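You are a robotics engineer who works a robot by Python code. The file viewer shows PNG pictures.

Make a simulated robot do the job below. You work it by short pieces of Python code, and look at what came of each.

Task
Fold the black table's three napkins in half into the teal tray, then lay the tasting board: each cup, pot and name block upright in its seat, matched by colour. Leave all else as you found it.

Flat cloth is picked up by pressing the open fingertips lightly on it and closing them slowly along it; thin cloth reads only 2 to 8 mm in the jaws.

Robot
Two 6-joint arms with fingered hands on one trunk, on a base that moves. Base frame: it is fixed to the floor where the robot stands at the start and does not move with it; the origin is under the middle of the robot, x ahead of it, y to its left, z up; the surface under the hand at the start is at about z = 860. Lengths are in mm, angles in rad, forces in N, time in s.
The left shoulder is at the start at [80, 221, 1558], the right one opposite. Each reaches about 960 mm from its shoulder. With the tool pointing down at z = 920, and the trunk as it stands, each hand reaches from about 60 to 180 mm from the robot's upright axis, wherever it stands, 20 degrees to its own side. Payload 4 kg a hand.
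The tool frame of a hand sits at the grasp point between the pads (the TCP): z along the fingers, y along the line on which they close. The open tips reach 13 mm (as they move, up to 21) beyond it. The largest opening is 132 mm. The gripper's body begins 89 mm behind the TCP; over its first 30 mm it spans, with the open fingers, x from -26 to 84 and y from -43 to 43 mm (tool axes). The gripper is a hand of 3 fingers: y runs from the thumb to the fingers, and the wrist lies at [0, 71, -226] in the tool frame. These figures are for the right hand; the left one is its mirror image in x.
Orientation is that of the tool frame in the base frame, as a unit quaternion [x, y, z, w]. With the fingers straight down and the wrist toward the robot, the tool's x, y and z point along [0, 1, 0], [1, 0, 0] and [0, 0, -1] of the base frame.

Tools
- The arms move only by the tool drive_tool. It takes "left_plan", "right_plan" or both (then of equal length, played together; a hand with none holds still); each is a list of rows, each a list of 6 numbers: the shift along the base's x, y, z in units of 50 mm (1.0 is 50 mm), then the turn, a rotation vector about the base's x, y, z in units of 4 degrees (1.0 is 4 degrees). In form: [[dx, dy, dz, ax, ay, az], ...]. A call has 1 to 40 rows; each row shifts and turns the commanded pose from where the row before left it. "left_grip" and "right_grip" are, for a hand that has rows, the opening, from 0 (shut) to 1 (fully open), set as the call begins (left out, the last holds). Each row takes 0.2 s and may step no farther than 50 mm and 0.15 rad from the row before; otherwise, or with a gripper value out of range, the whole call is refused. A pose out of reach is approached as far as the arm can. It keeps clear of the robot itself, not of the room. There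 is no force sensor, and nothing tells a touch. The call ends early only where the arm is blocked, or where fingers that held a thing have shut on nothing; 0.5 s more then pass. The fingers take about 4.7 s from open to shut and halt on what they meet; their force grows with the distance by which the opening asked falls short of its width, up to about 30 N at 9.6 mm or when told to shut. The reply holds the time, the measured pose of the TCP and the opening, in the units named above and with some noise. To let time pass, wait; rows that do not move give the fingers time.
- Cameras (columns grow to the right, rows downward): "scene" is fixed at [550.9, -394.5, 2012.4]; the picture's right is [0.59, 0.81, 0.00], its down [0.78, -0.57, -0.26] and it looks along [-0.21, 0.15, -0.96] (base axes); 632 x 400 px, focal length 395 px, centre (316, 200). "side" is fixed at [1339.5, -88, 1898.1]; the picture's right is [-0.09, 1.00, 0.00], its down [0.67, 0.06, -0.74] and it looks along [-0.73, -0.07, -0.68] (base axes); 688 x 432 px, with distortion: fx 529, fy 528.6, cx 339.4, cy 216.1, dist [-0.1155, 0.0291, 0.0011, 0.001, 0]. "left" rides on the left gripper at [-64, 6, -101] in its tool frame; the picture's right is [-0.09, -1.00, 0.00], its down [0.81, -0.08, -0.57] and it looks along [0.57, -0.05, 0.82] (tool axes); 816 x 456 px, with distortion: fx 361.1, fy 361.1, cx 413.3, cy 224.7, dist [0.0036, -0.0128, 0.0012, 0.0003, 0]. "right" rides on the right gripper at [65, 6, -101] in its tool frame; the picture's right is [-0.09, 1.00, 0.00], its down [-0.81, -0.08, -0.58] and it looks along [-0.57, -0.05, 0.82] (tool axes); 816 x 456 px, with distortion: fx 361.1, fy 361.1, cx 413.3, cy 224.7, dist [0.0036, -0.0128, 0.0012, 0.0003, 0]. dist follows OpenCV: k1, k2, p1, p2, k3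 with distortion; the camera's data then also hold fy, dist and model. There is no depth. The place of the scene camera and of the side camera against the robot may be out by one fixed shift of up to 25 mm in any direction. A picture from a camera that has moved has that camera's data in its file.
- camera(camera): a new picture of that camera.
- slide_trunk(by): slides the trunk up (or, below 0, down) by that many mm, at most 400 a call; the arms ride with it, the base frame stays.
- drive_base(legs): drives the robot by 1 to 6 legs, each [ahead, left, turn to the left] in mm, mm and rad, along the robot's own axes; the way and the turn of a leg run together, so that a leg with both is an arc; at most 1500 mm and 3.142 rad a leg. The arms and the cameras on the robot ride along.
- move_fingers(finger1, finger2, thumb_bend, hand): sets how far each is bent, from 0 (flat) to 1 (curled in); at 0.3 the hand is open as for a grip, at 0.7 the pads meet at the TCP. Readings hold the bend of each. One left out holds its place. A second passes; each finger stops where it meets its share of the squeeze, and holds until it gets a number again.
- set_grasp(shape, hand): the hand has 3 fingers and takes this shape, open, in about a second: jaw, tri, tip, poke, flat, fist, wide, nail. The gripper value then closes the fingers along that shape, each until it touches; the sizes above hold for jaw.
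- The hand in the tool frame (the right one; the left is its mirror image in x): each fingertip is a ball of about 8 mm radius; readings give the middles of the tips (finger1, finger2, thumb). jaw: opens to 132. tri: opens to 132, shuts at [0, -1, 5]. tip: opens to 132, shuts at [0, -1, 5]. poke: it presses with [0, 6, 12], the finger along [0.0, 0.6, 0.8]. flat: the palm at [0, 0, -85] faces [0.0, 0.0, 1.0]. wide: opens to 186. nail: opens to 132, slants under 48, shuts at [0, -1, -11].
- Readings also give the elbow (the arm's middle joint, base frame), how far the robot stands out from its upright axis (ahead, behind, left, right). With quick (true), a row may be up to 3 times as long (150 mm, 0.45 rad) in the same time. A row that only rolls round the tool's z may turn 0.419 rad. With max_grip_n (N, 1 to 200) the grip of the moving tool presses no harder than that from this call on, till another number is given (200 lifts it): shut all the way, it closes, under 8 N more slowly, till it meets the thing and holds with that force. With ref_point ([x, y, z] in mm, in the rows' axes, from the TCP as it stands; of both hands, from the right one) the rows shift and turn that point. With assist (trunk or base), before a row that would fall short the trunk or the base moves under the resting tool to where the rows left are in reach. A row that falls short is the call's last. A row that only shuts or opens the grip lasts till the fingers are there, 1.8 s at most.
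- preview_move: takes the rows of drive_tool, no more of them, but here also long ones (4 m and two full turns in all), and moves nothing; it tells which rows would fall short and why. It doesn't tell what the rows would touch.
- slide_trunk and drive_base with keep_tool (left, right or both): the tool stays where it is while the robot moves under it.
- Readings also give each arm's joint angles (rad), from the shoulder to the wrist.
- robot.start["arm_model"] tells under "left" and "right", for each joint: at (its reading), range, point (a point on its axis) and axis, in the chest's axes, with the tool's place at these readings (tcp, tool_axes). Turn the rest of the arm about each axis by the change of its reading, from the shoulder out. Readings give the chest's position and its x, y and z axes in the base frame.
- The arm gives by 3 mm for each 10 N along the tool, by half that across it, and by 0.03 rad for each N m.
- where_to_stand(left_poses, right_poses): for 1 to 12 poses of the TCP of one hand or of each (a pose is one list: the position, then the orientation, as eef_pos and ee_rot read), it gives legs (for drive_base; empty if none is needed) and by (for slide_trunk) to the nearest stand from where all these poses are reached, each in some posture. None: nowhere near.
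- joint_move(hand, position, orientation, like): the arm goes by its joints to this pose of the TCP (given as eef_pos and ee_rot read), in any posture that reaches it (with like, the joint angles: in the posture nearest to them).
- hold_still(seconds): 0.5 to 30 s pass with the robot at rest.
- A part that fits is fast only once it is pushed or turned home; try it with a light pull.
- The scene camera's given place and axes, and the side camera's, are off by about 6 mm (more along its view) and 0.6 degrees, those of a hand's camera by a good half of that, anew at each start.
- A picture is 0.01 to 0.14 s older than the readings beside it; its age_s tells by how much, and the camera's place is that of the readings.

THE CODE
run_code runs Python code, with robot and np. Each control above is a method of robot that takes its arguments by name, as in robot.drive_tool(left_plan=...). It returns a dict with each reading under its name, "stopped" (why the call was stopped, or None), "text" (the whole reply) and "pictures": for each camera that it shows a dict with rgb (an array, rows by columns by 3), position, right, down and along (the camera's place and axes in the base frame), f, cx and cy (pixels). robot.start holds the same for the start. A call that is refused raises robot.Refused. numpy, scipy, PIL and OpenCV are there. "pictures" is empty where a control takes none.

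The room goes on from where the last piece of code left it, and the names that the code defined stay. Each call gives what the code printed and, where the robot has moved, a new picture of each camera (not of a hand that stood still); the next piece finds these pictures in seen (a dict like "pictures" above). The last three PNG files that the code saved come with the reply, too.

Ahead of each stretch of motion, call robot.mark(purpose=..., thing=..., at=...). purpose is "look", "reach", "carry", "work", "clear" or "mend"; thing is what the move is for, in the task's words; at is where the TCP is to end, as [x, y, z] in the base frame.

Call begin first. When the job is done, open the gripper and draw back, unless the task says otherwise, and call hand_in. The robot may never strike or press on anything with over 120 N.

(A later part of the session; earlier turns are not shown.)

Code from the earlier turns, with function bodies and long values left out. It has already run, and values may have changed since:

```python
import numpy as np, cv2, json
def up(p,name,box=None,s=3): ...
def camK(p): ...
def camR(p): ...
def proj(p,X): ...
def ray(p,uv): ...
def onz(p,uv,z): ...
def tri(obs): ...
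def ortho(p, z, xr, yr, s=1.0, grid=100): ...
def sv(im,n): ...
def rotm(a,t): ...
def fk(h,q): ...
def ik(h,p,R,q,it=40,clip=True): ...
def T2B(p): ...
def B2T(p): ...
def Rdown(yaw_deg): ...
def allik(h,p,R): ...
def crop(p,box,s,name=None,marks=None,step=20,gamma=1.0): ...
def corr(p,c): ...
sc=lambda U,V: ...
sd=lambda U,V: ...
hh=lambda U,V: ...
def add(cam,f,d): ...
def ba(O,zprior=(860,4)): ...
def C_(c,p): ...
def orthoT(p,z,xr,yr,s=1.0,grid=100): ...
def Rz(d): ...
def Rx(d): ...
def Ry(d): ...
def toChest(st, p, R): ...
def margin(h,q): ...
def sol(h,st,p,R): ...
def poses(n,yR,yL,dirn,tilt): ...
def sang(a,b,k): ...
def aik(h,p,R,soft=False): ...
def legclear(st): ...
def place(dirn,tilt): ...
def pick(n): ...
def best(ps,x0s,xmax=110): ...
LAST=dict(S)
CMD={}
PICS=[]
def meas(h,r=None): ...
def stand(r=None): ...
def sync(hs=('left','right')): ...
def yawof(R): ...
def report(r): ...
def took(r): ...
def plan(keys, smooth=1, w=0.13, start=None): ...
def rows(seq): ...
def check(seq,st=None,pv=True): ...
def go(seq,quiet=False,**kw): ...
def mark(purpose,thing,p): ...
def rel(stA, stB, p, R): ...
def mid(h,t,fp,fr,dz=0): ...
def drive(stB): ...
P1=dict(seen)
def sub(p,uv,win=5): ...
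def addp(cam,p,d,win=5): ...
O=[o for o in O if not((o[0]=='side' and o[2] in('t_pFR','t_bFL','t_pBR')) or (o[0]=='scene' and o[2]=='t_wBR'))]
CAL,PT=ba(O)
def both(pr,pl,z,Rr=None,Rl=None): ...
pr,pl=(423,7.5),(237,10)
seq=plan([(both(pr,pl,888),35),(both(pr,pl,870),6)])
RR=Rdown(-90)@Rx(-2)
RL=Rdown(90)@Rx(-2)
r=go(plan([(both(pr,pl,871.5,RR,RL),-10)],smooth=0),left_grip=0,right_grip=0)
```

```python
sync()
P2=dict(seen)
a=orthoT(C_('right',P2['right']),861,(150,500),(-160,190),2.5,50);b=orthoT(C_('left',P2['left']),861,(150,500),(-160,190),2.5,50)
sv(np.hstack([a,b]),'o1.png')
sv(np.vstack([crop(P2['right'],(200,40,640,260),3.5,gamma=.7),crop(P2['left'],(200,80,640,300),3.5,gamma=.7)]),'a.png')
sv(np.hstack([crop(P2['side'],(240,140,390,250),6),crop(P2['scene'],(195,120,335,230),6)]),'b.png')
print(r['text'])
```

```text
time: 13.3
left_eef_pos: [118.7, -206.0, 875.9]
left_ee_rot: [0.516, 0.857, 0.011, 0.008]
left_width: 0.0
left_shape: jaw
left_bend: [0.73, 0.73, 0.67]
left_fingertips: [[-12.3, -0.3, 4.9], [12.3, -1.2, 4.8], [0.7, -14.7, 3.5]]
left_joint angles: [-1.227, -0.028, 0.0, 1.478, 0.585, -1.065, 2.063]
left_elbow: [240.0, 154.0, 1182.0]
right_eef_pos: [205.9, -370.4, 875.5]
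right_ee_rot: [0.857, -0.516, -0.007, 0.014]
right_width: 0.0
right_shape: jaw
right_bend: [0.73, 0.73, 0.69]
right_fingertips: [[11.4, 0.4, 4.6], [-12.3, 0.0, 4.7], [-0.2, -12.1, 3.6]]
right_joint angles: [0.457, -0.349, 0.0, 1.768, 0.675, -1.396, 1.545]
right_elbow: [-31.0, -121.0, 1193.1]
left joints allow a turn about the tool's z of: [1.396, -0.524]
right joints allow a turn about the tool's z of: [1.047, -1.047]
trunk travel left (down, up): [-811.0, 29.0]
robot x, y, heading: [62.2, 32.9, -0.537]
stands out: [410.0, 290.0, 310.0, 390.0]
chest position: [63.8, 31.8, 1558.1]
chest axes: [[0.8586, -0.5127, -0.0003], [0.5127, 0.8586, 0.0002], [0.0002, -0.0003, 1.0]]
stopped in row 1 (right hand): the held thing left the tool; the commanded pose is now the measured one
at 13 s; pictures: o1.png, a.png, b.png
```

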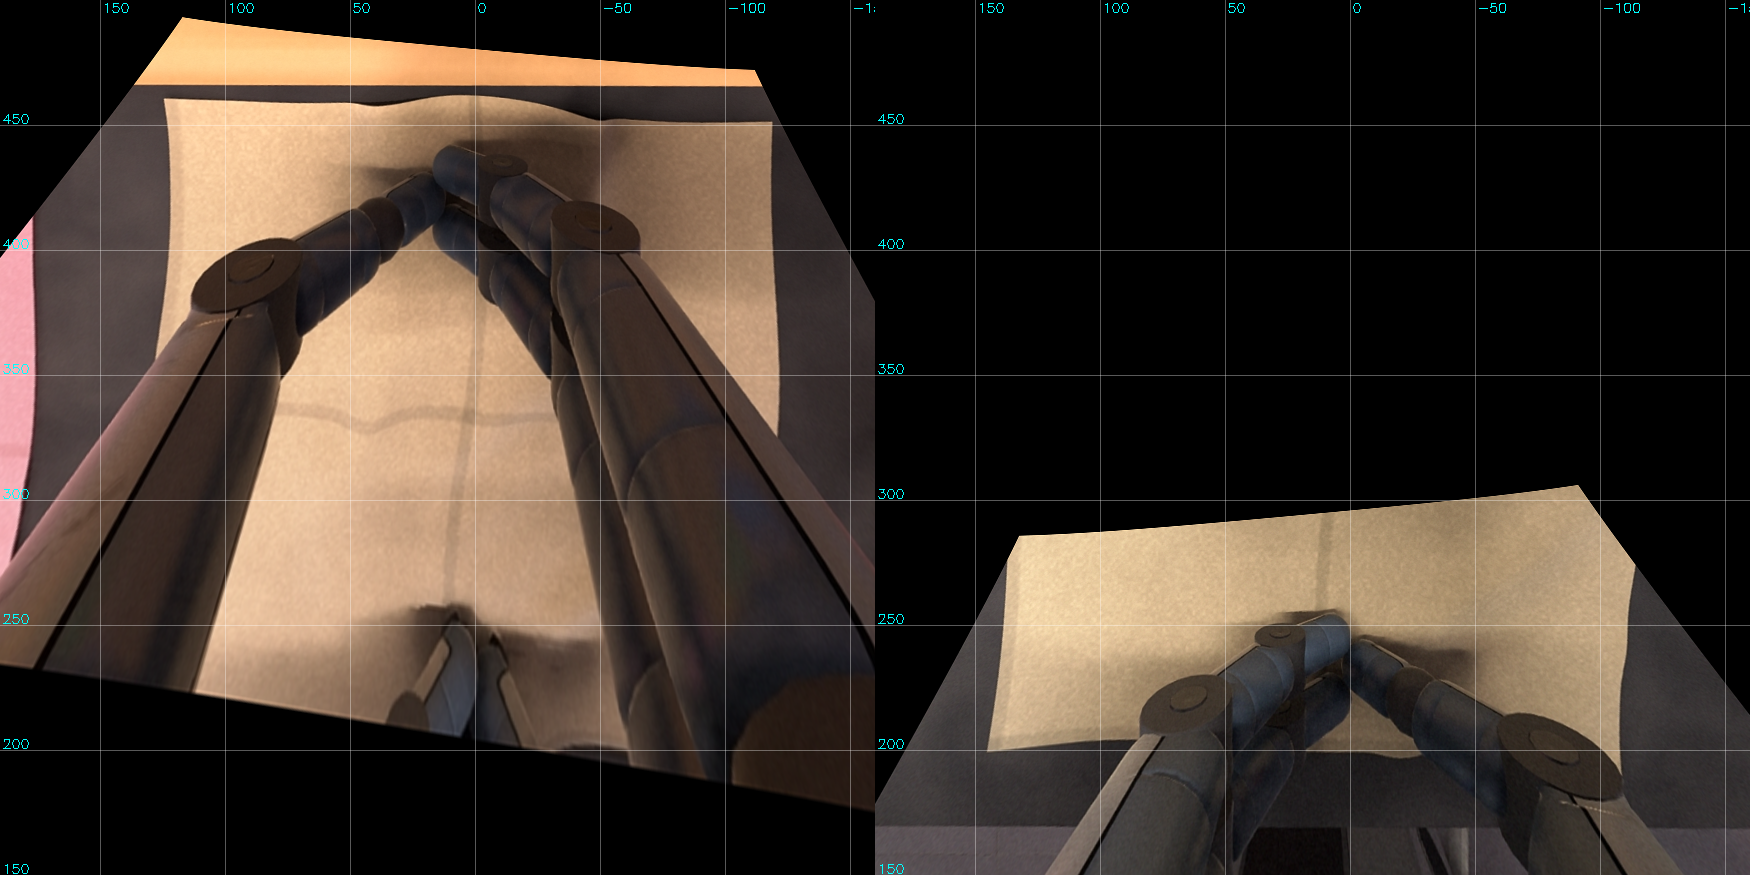

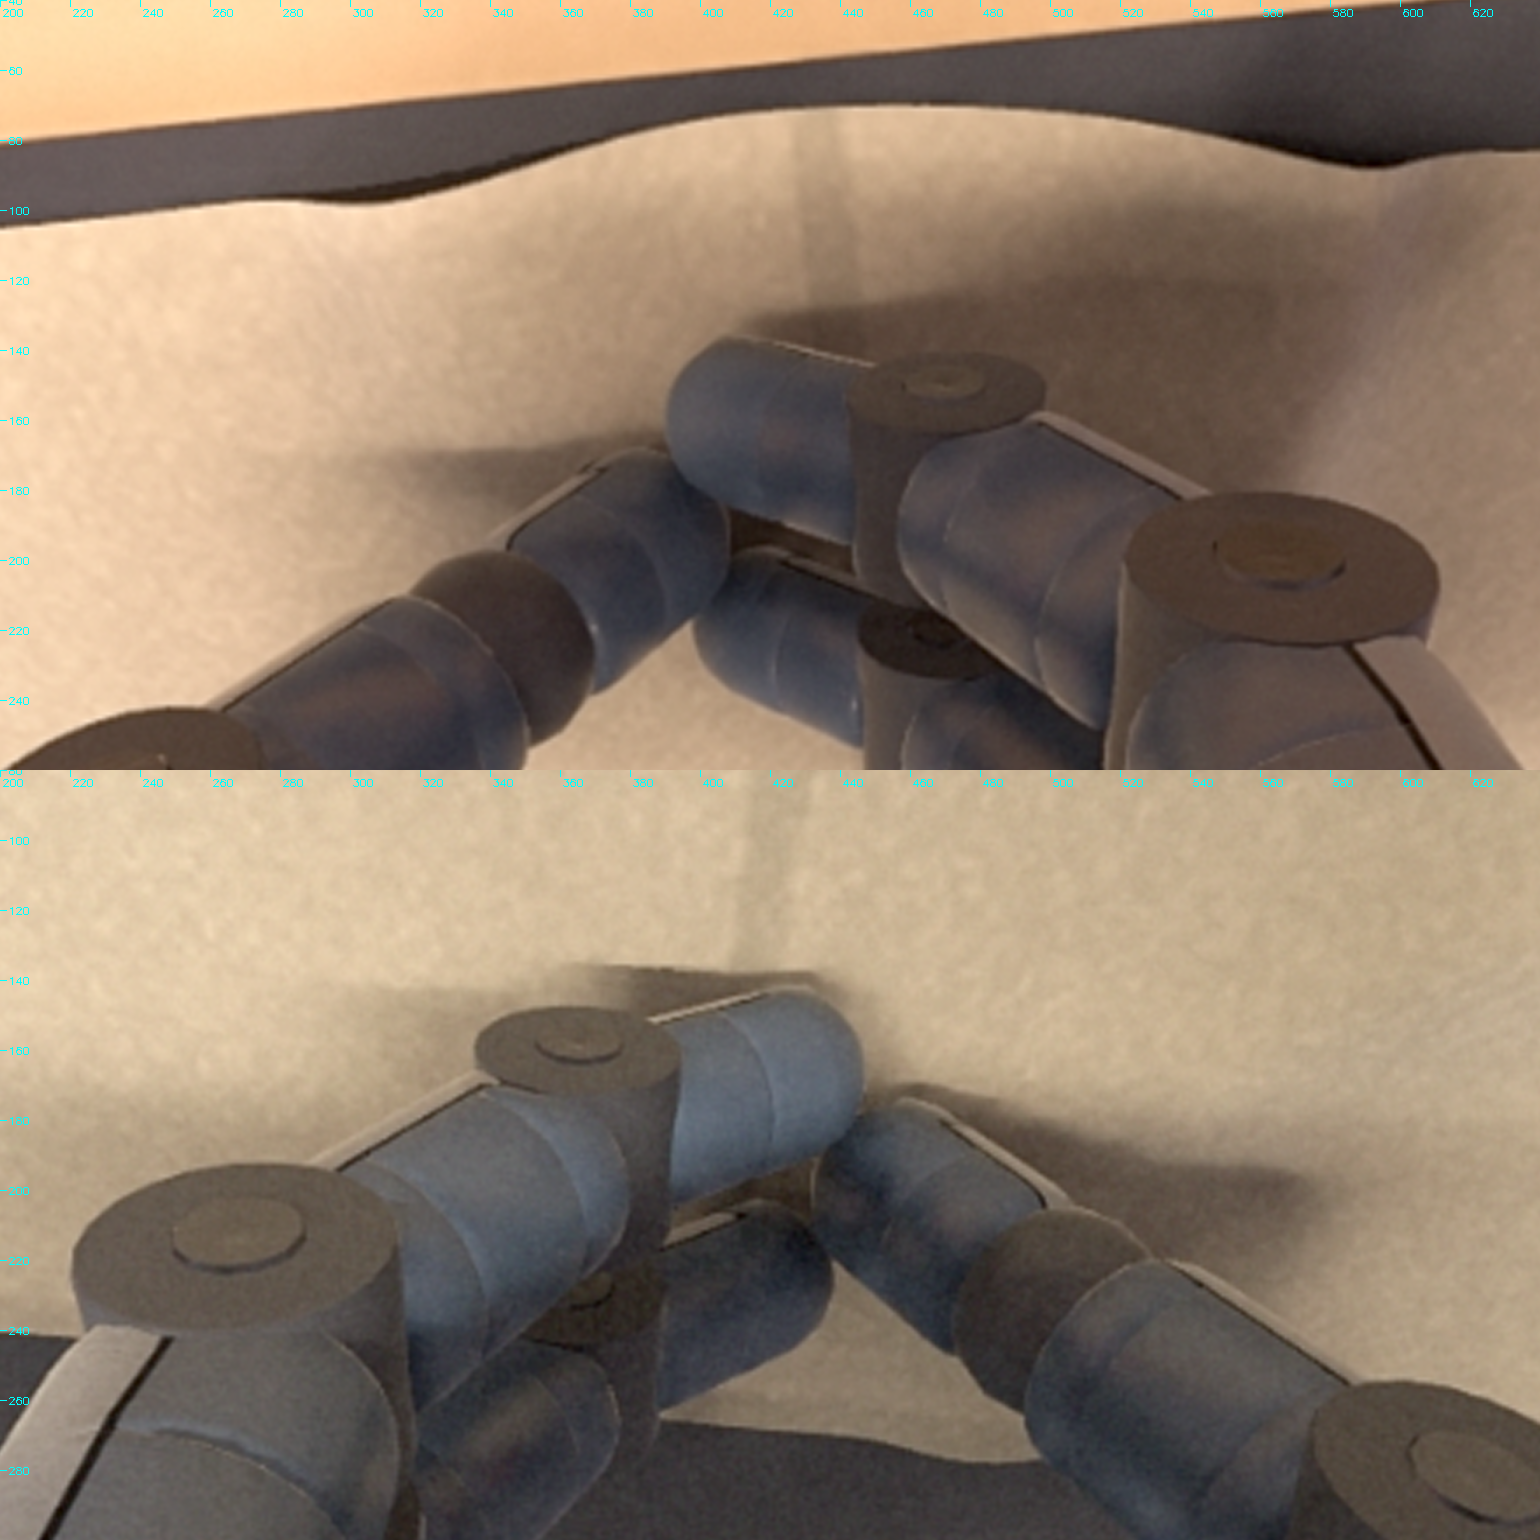

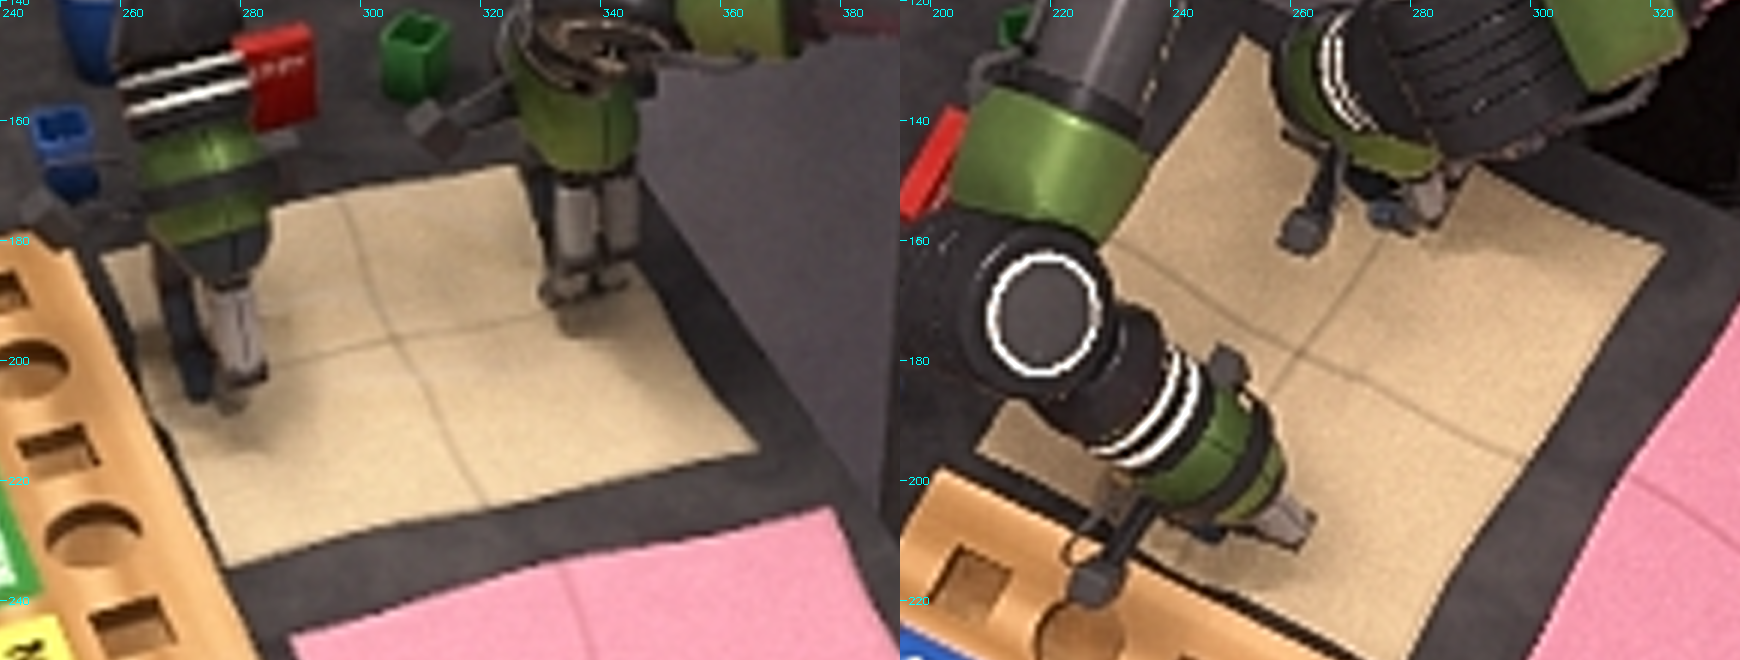

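```python
mark('mend','beige napkin',[423,7.5,890])
r=go(plan([(both(pr,pl,890,RR,RL),8)],smooth=0))
for h in('left','right'):print(h,r[h+'_fingertips'],r[h+'_bend'])
```

```text
left: [236.88  11.41 888.8 ] yaw 90.1 z-axis [-0.    0.04 -1.  ] w 0.0 off-cmd [-0.12  1.41 -1.2 ]
  right: [422.95   6.43 887.8 ] yaw -89.9 z-axis [ 0.   -0.04 -1.  ] w 0.0 off-cmd [-0.05 -1.07 -2.2 ]
  t 14.5 stopped None stand [  -0.08   70.37   31.31 1558.1 ]
left [[-11.9, -2.0, 4.0], [12.0, -1.7, 2.9], [0.3, -4.4, 0.1]] [0.74, 0.74, 0.78]
right [[12.4, -2.6, 1.2], [-12.7, -3.3, 3.2], [-0.4, -3.6, 0.1]] [0.75, 0.75, 0.79]
at 14 s; pictures: scene, right, left, side
```

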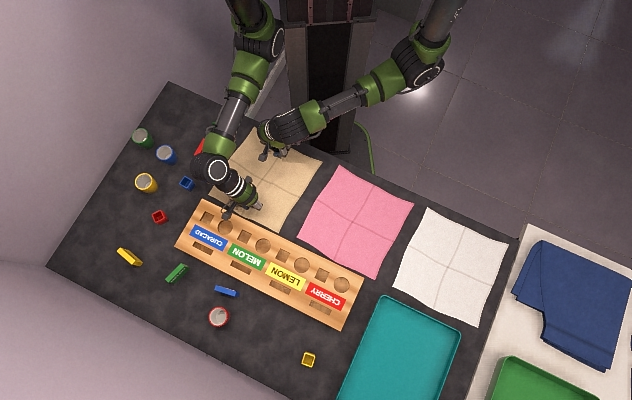

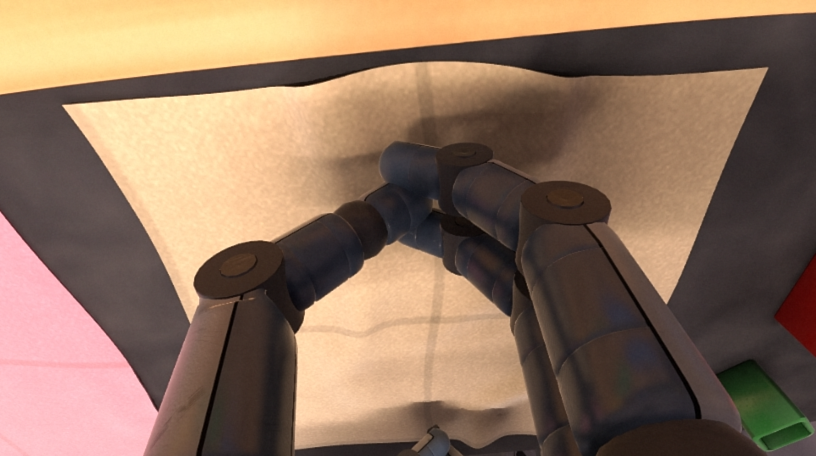

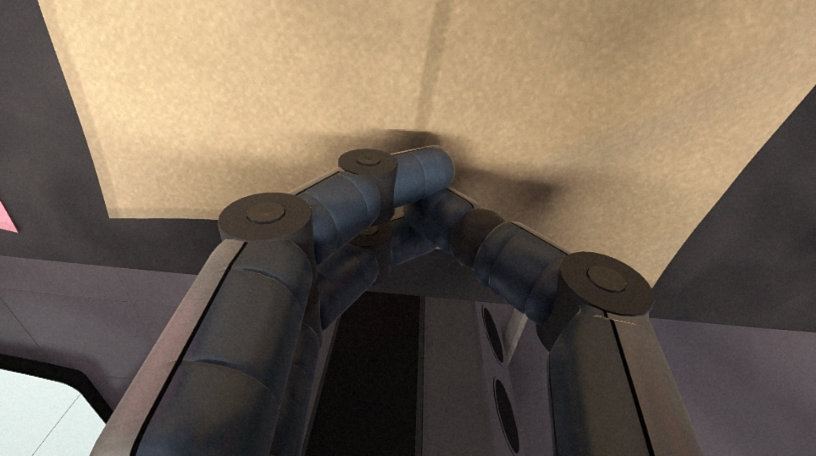

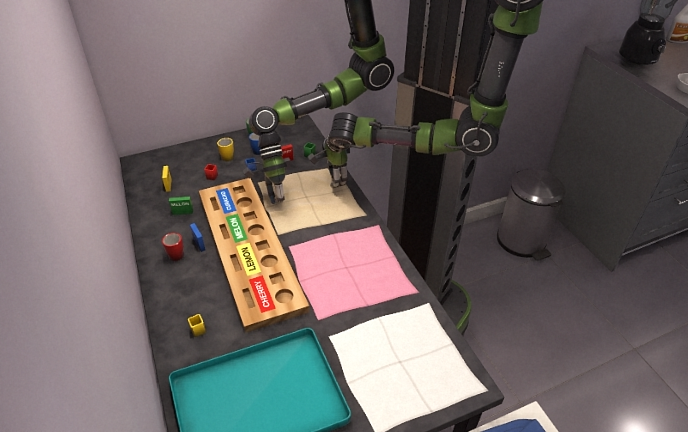

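```python
pr,pl=(423,3),(237,13)
mark('mend','beige napkin',[423,3,880])
RR=Rdown(-90)@Rx(-1);RL=Rdown(90)@Rx(-1)
r=go(plan([(both(pr,pl,893,RR,RL),-3),(both(pr,pl,891,RR,RL),-9),(both(pr,pl,882,RR,RL),-3)],smooth=0),left_grip=0.68,right_grip=0.68)
def tips(r=None):
    r=r or LAST
    for h in('left','right'):
        p,R=meas(h,r);print('  ',h,'tips tool',r[h+'_fingertips'],'table',(p+np.array(r[h+'_fingertips'])@R.T).round(1).tolist())
tips()
```

```text
left: [237.36  14.89 881.3 ] yaw 90.2 z-axis [ 0.    0.02 -1.  ] w 92.4 off-cmd [ 0.36  1.89 -0.7 ]
  right: [423.71   2.53 880.4 ] yaw -89.9 z-axis [ 0.   -0.02 -1.  ] w 88.5 off-cmd [ 0.71 -0.47 -1.6 ]
  t 18.1 stopped None stand [  -0.08   70.37   31.31 1558.1 ]
   left tips tool [[-12.4, 53.4, 5.5], [11.5, 53.3, 5.7], [0.6, -53.6, 5.1]] table [[249.6, 68.4, 877.1], [225.7, 68.3, 876.9], [236.9, -38.6, 874.9]]
   right tips tool [[10.9, 53.0, 5.1], [-12.1, 53.4, 5.2], [-0.4, -53.7, 3.8]] table [[434.7, -50.6, 876.4], [411.7, -51.0, 876.3], [423.2, 56.1, 875.5]]
at 18 s; pictures: scene, right, left, side
```

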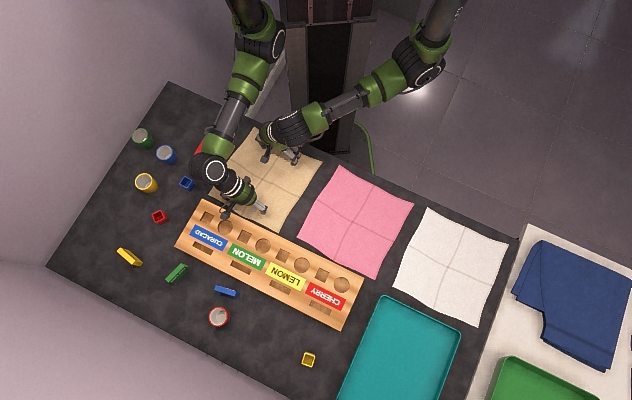

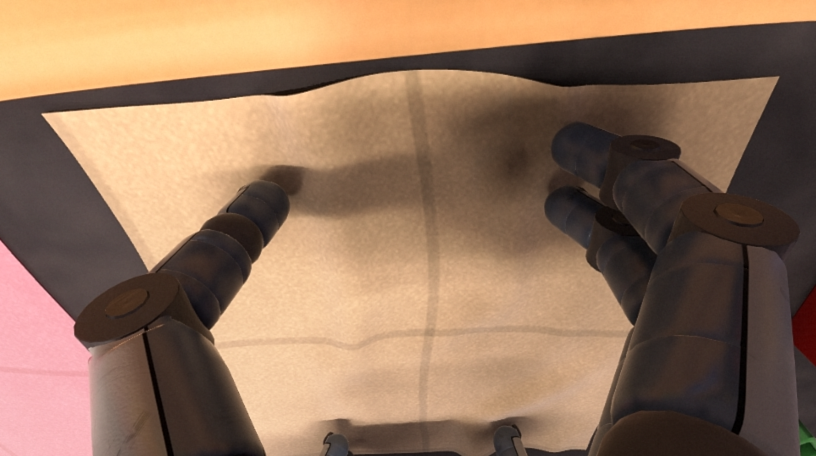

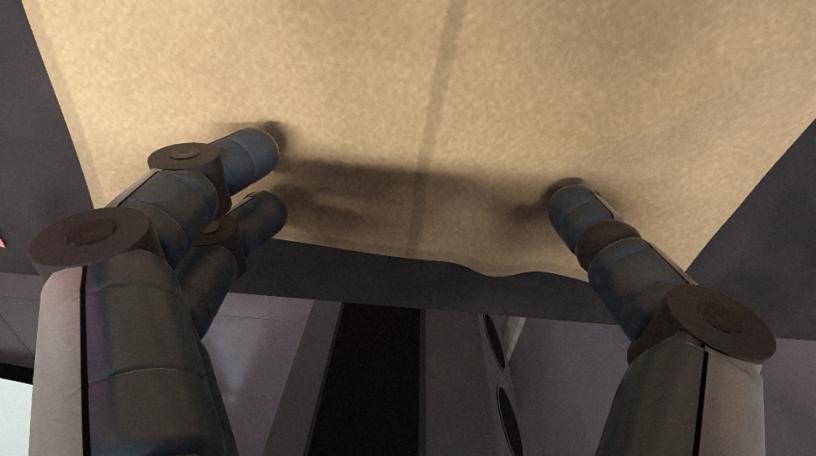

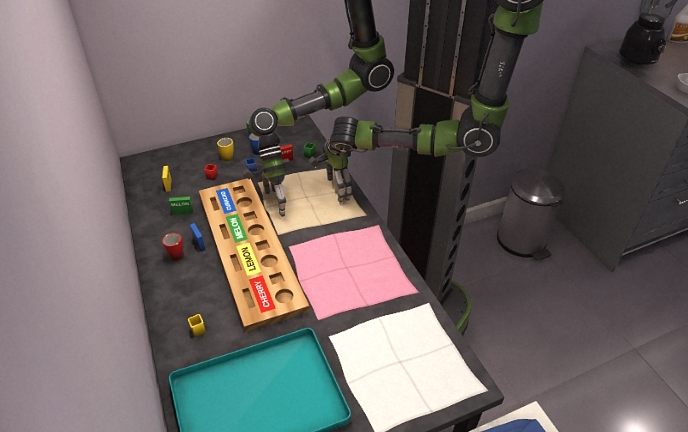

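```python
RR=Rdown(-90)@Rx(-.5);RL=Rdown(90)@Rx(-.2)
mark('work','beige napkin',[423,3,874])
r=go(plan([({'right':([423,3,873.8],RR),'left':([237,12,873.3],RL)},-3)],smooth=0));tips()
def grip(g,n=1,**kw):
    s={h:[CMD[h]]*(n+1) for h in g}
    return go(s,**{h+'_grip':float(v)/132 for h,v in g.items()},**kw)
ims=[]
for w in(78,66,54):
    r=grip({'left':w,'right':w});tips()
    ims.append(np.hstack([r['pictures'][c]['rgb'] for c in('right','left')]))
sv(np.vstack(ims).astype(np.uint8),'a.png')
```

```text
left: [237.23  13.15 874.6 ] yaw 90.1 z-axis [-0.    0.01 -1.  ] w 91.5 off-cmd [0.23 1.15 1.3 ]
  right: [423.13   2.49 873.7 ] yaw -89.9 z-axis [-0.   -0.01 -1.  ] w 87.9 off-cmd [ 0.13 -0.51 -0.1 ]
  t 18.9 stopped None stand [  -0.08   70.37   31.31 1558.3 ]
   left tips tool [[-12.4, 53.4, 5.5], [11.5, 53.3, 5.7], [0.4, -53.0, 5.3]] table [[249.5, 66.6, 869.4], [225.6, 66.5, 869.2], [236.9, -39.8, 869.0]]
   right tips tool [[11.5, 53.6, 5.6], [-12.1, 53.4, 5.2], [-0.4, -53.7, 3.8]] table [[434.7, -51.2, 868.8], [411.1, -51.0, 869.2], [422.6, 56.1, 869.2]]
  left: [236.57  13.61 873.5 ] yaw 90.1 z-axis [-0.    0.01 -1.  ] w 38.7 off-cmd [-0.43  1.61  0.2 ]
  right: [423.03   2.09 873.8 ] yaw -89.9 z-axis [-0.   -0.02 -1.  ] w 28.8 off-cmd [ 0.03 -0.91  0.  ]
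  t 20.3 stopped None stand [  -0.08   70.37   31.31 1558.2 ]
   left tips tool [[-12.0, 25.5, 4.7], [12.2, 26.3, 4.0], [0.7, -21.3, 0.8]] table [[248.5, 39.2, 869.0], [224.3, 39.9, 869.8], [235.9, -7.7, 872.5]]
   right tips tool [[11.9, 21.9, 3.5], [-12.3, 21.8, 4.1], [0.0, -19.0, 3.3]] table [[435.0, -19.8, 870.6], [410.8, -19.8, 870.1], [423.0, 21.0, 870.2]]
Traceback (most recent call last):
  File "code18", line 11, in <module>
    ims.append(np.hstack([r['pictures'][c]['rgb'] for c in('right','left')]))
                          ~~~~~~~~~~~~~^^^
KeyError: 'right'
at 20 s; pictures: scene, right, left, side
```

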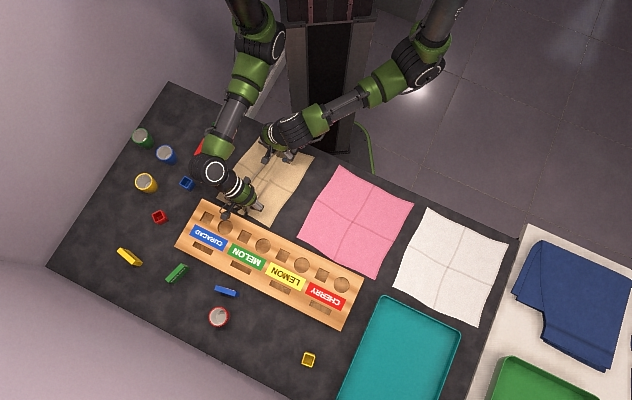

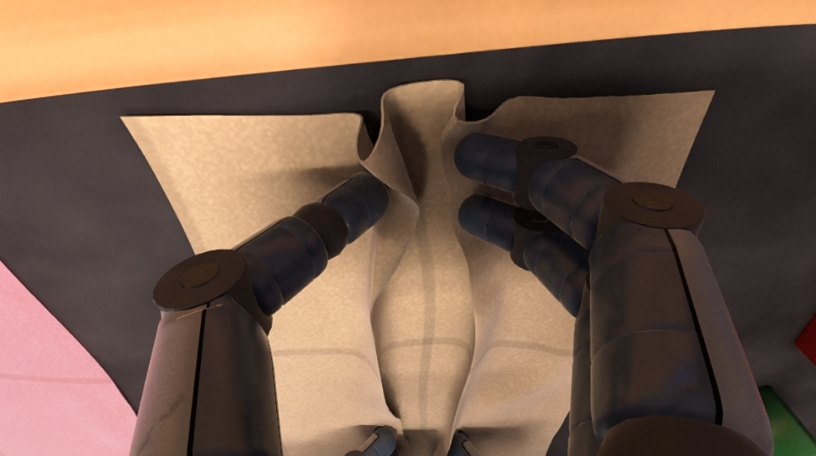

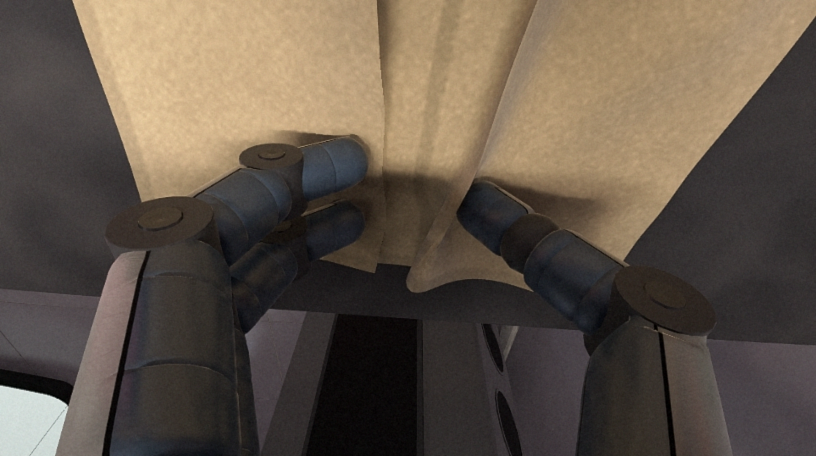

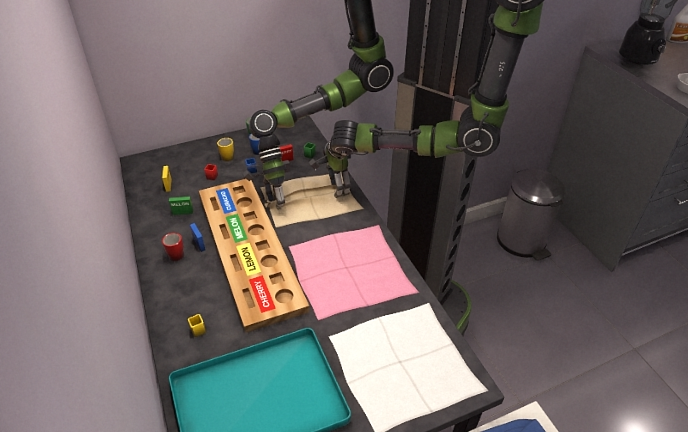

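```python
P3=dict(seen)
sv(np.vstack([crop(P3['right'],(200,40,640,260),3.5,gamma=.7),crop(P3['left'],(200,80,640,300),3.5,gamma=.7)]),'a.png')
a=orthoT(C_('right',P3['right']),861,(150,500),(-160,190),2.5,50);b=orthoT(C_('left',P3['left']),861,(150,500),(-160,190),2.5,50)
sv(np.hstack([a,b]),'o1.png')
print(r['text'])
r2=robot.camera(camera='right');print(r2['text'])
```

```text
time: 20.3
left_eef_pos: [122.4, -202.9, 873.5]
left_ee_rot: [0.516, 0.857, 0.005, 0.001]
left_width: 38.7
left_shape: jaw
left_bend: [0.6, 0.59, 0.59]
left_fingertips: [[-12.0, 25.5, 4.7], [12.2, 26.3, 4.0], [0.7, -21.3, 0.8]]
left_joint angles: [-1.208, -0.04, 0.0, 1.48, 0.613, -1.063, 2.032]
left_elbow: [241.0, 158.0, 1182.0]
right_eef_pos: [199.2, -373.2, 873.8]
right_ee_rot: [0.857, -0.516, -0.005, 0.006]
right_width: 28.8
right_shape: jaw
right_bend: [0.63, 0.62, 0.62]
right_fingertips: [[11.9, 21.9, 3.5], [-12.3, 21.8, 4.1], [0.0, -19.0, 3.3]]
right_joint angles: [0.503, -0.349, 0.0, 1.759, 0.691, -1.421, 1.503]
right_elbow: [-28.0, -119.0, 1193.0]
left joints allow a turn about the tool's z of: [1.571, -0.698]
right joints allow a turn about the tool's z of: [0.524, -1.047]
trunk travel left (down, up): [-811.0, 29.0]
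robot x, y, heading: [62.2, 32.9, -0.539]
stands out: [400.0, 290.0, 310.0, 400.0]
chest position: [63.8, 31.7, 1558.2]
chest axes: [[0.8585, -0.5128, -0.0003], [0.5128, 0.8585, 0.0003], [0.0002, -0.0004, 1.0]]
taken
at 21 s; pictures: a.png, o1.png
```

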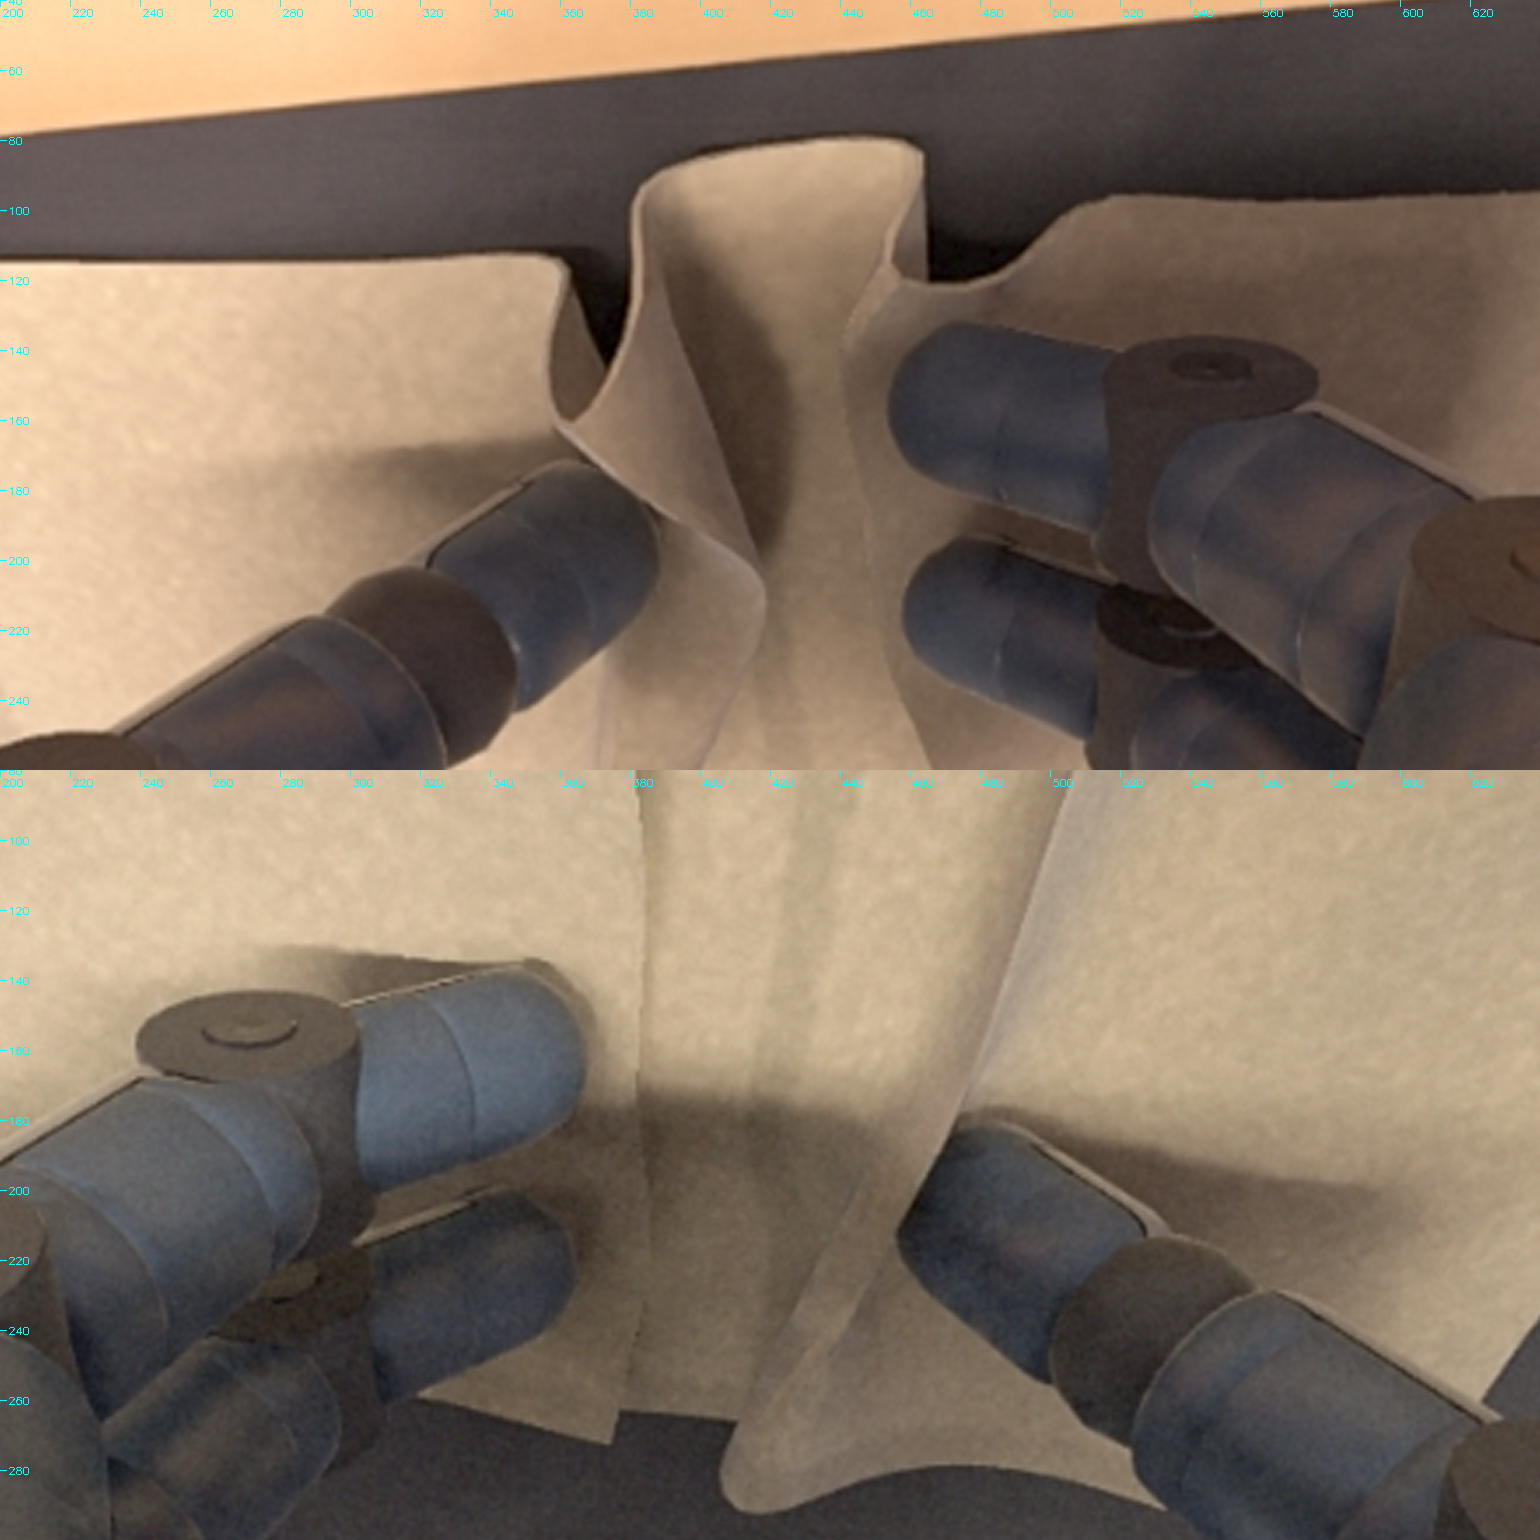

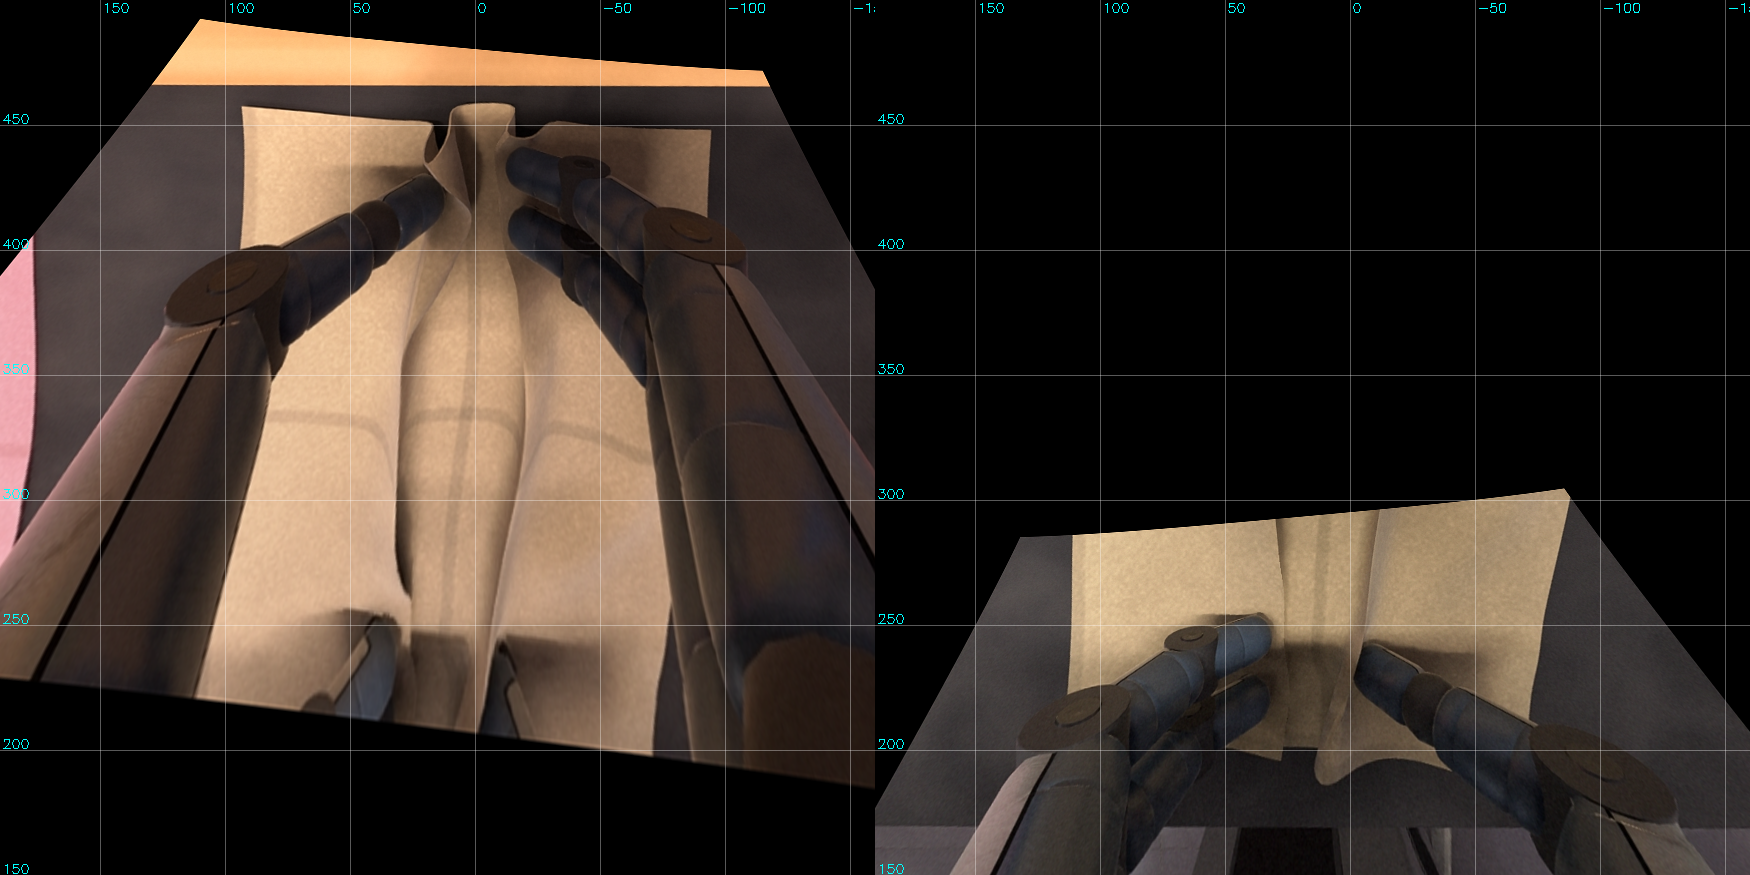

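```python
mark('mend','beige napkin',[423,3,874])
r=grip({'left':96,'right':96},n=4,max_grip_n=5);tips()
```

```text
left: [237.16  13.86 873.8 ] yaw 90.1 z-axis [-0.    0.01 -1.  ] w 91.5 off-cmd [0.16 1.86 0.5 ]
  right: [423.22   2.67 873.9 ] yaw -89.9 z-axis [-0.   -0.01 -1.  ] w 91.8 off-cmd [ 0.22 -0.33  0.1 ]
  t 22.7 stopped None stand [  -0.08   70.37   31.31 1558.2 ]
   left tips tool [[-12.0, 55.5, 4.9], [13.0, 56.9, 5.3], [0.3, -52.6, 4.1]] table [[249.1, 69.4, 869.2], [224.1, 70.8, 868.9], [236.9, -38.7, 869.4]]
   right tips tool [[12.5, 53.5, 5.6], [-11.9, 52.7, 5.4], [0.0, -56.1, 3.9]] table [[435.8, -50.9, 869.0], [411.4, -50.1, 869.2], [423.1, 58.7, 869.3]]
at 23 s; pictures: scene, right, left, side
```

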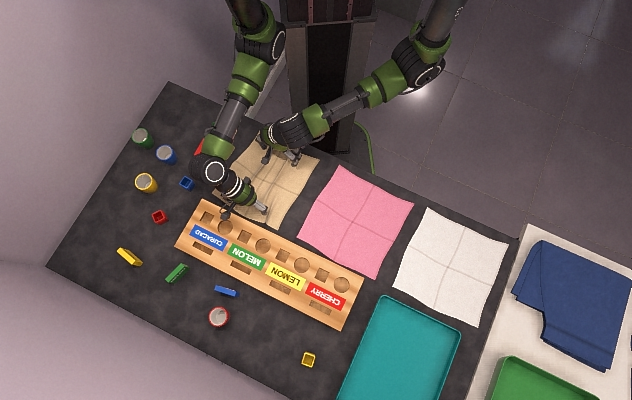

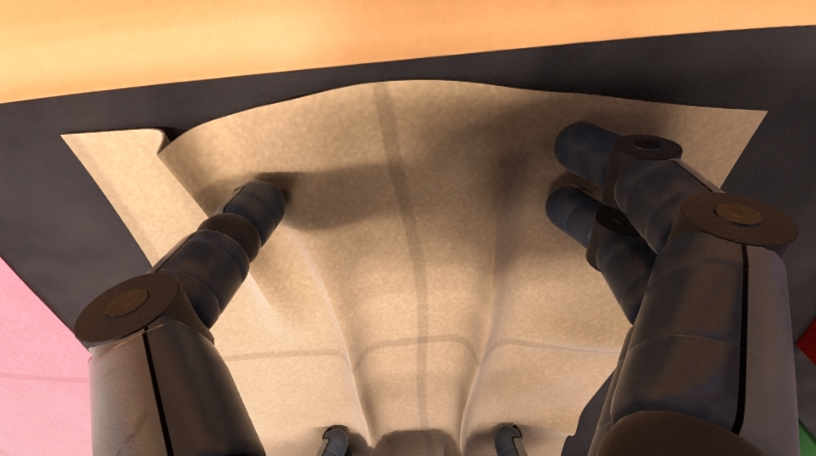

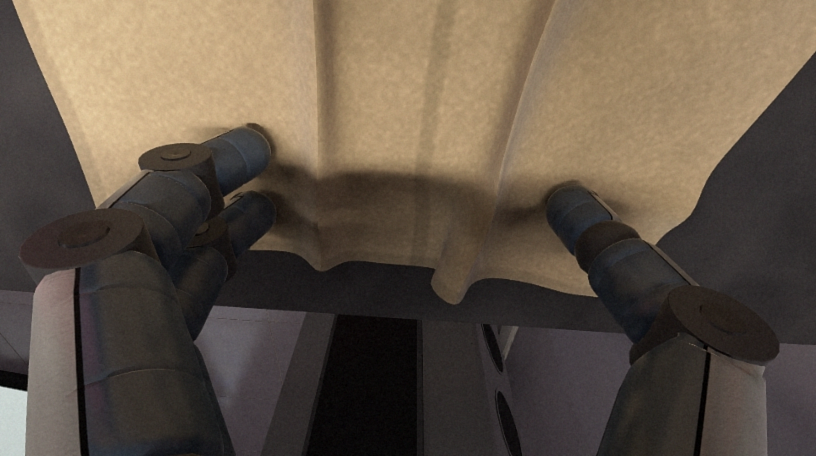

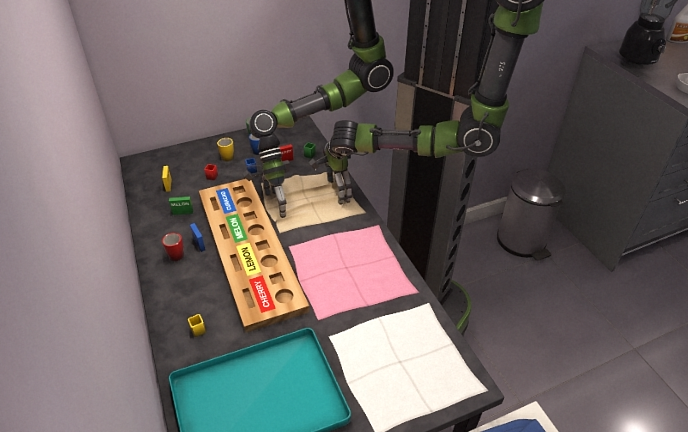

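```python
r=grip({'left':130},n=4);tips()
def cam(c):
    p=robot.camera(camera=c)['pictures'][c];PICS.append((c,p,dict(LAST)));return p
a=orthoT(C_('right',cam('right')),861,(150,500),(-160,190),2.5,50);b=orthoT(C_('left',cam('left')),861,(150,500),(-160,190),2.5,50)
sv(np.hstack([a,b]),'o1.png')
```

```text
left: [237.1   13.33 873.3 ] yaw 90.1 z-axis [-0.  0. -1.] w 128.7 off-cmd [0.1  1.33 0.  ]
  right: [423.26   2.53 873.7 ] yaw -89.9 z-axis [-0.   -0.01 -1.  ] w 90.3 off-cmd [ 0.26 -0.47 -0.1 ]
  t 24.9 stopped None stand [  -0.08   70.37   31.31 1558.1 ]
   left tips tool [[-12.0, 73.1, 5.2], [12.2, 72.2, 4.4], [0.4, -73.0, 4.1]] table [[249.0, 86.5, 868.3], [224.8, 85.5, 869.2], [236.8, -59.7, 869.0]]
   right tips tool [[12.5, 53.5, 5.6], [-11.9, 52.7, 5.4], [0.0, -56.1, 3.9]] table [[435.8, -51.0, 868.8], [411.4, -50.2, 869.0], [423.2, 58.6, 869.1]]
at 25 s; pictures: scene, left, side, o1.png
```

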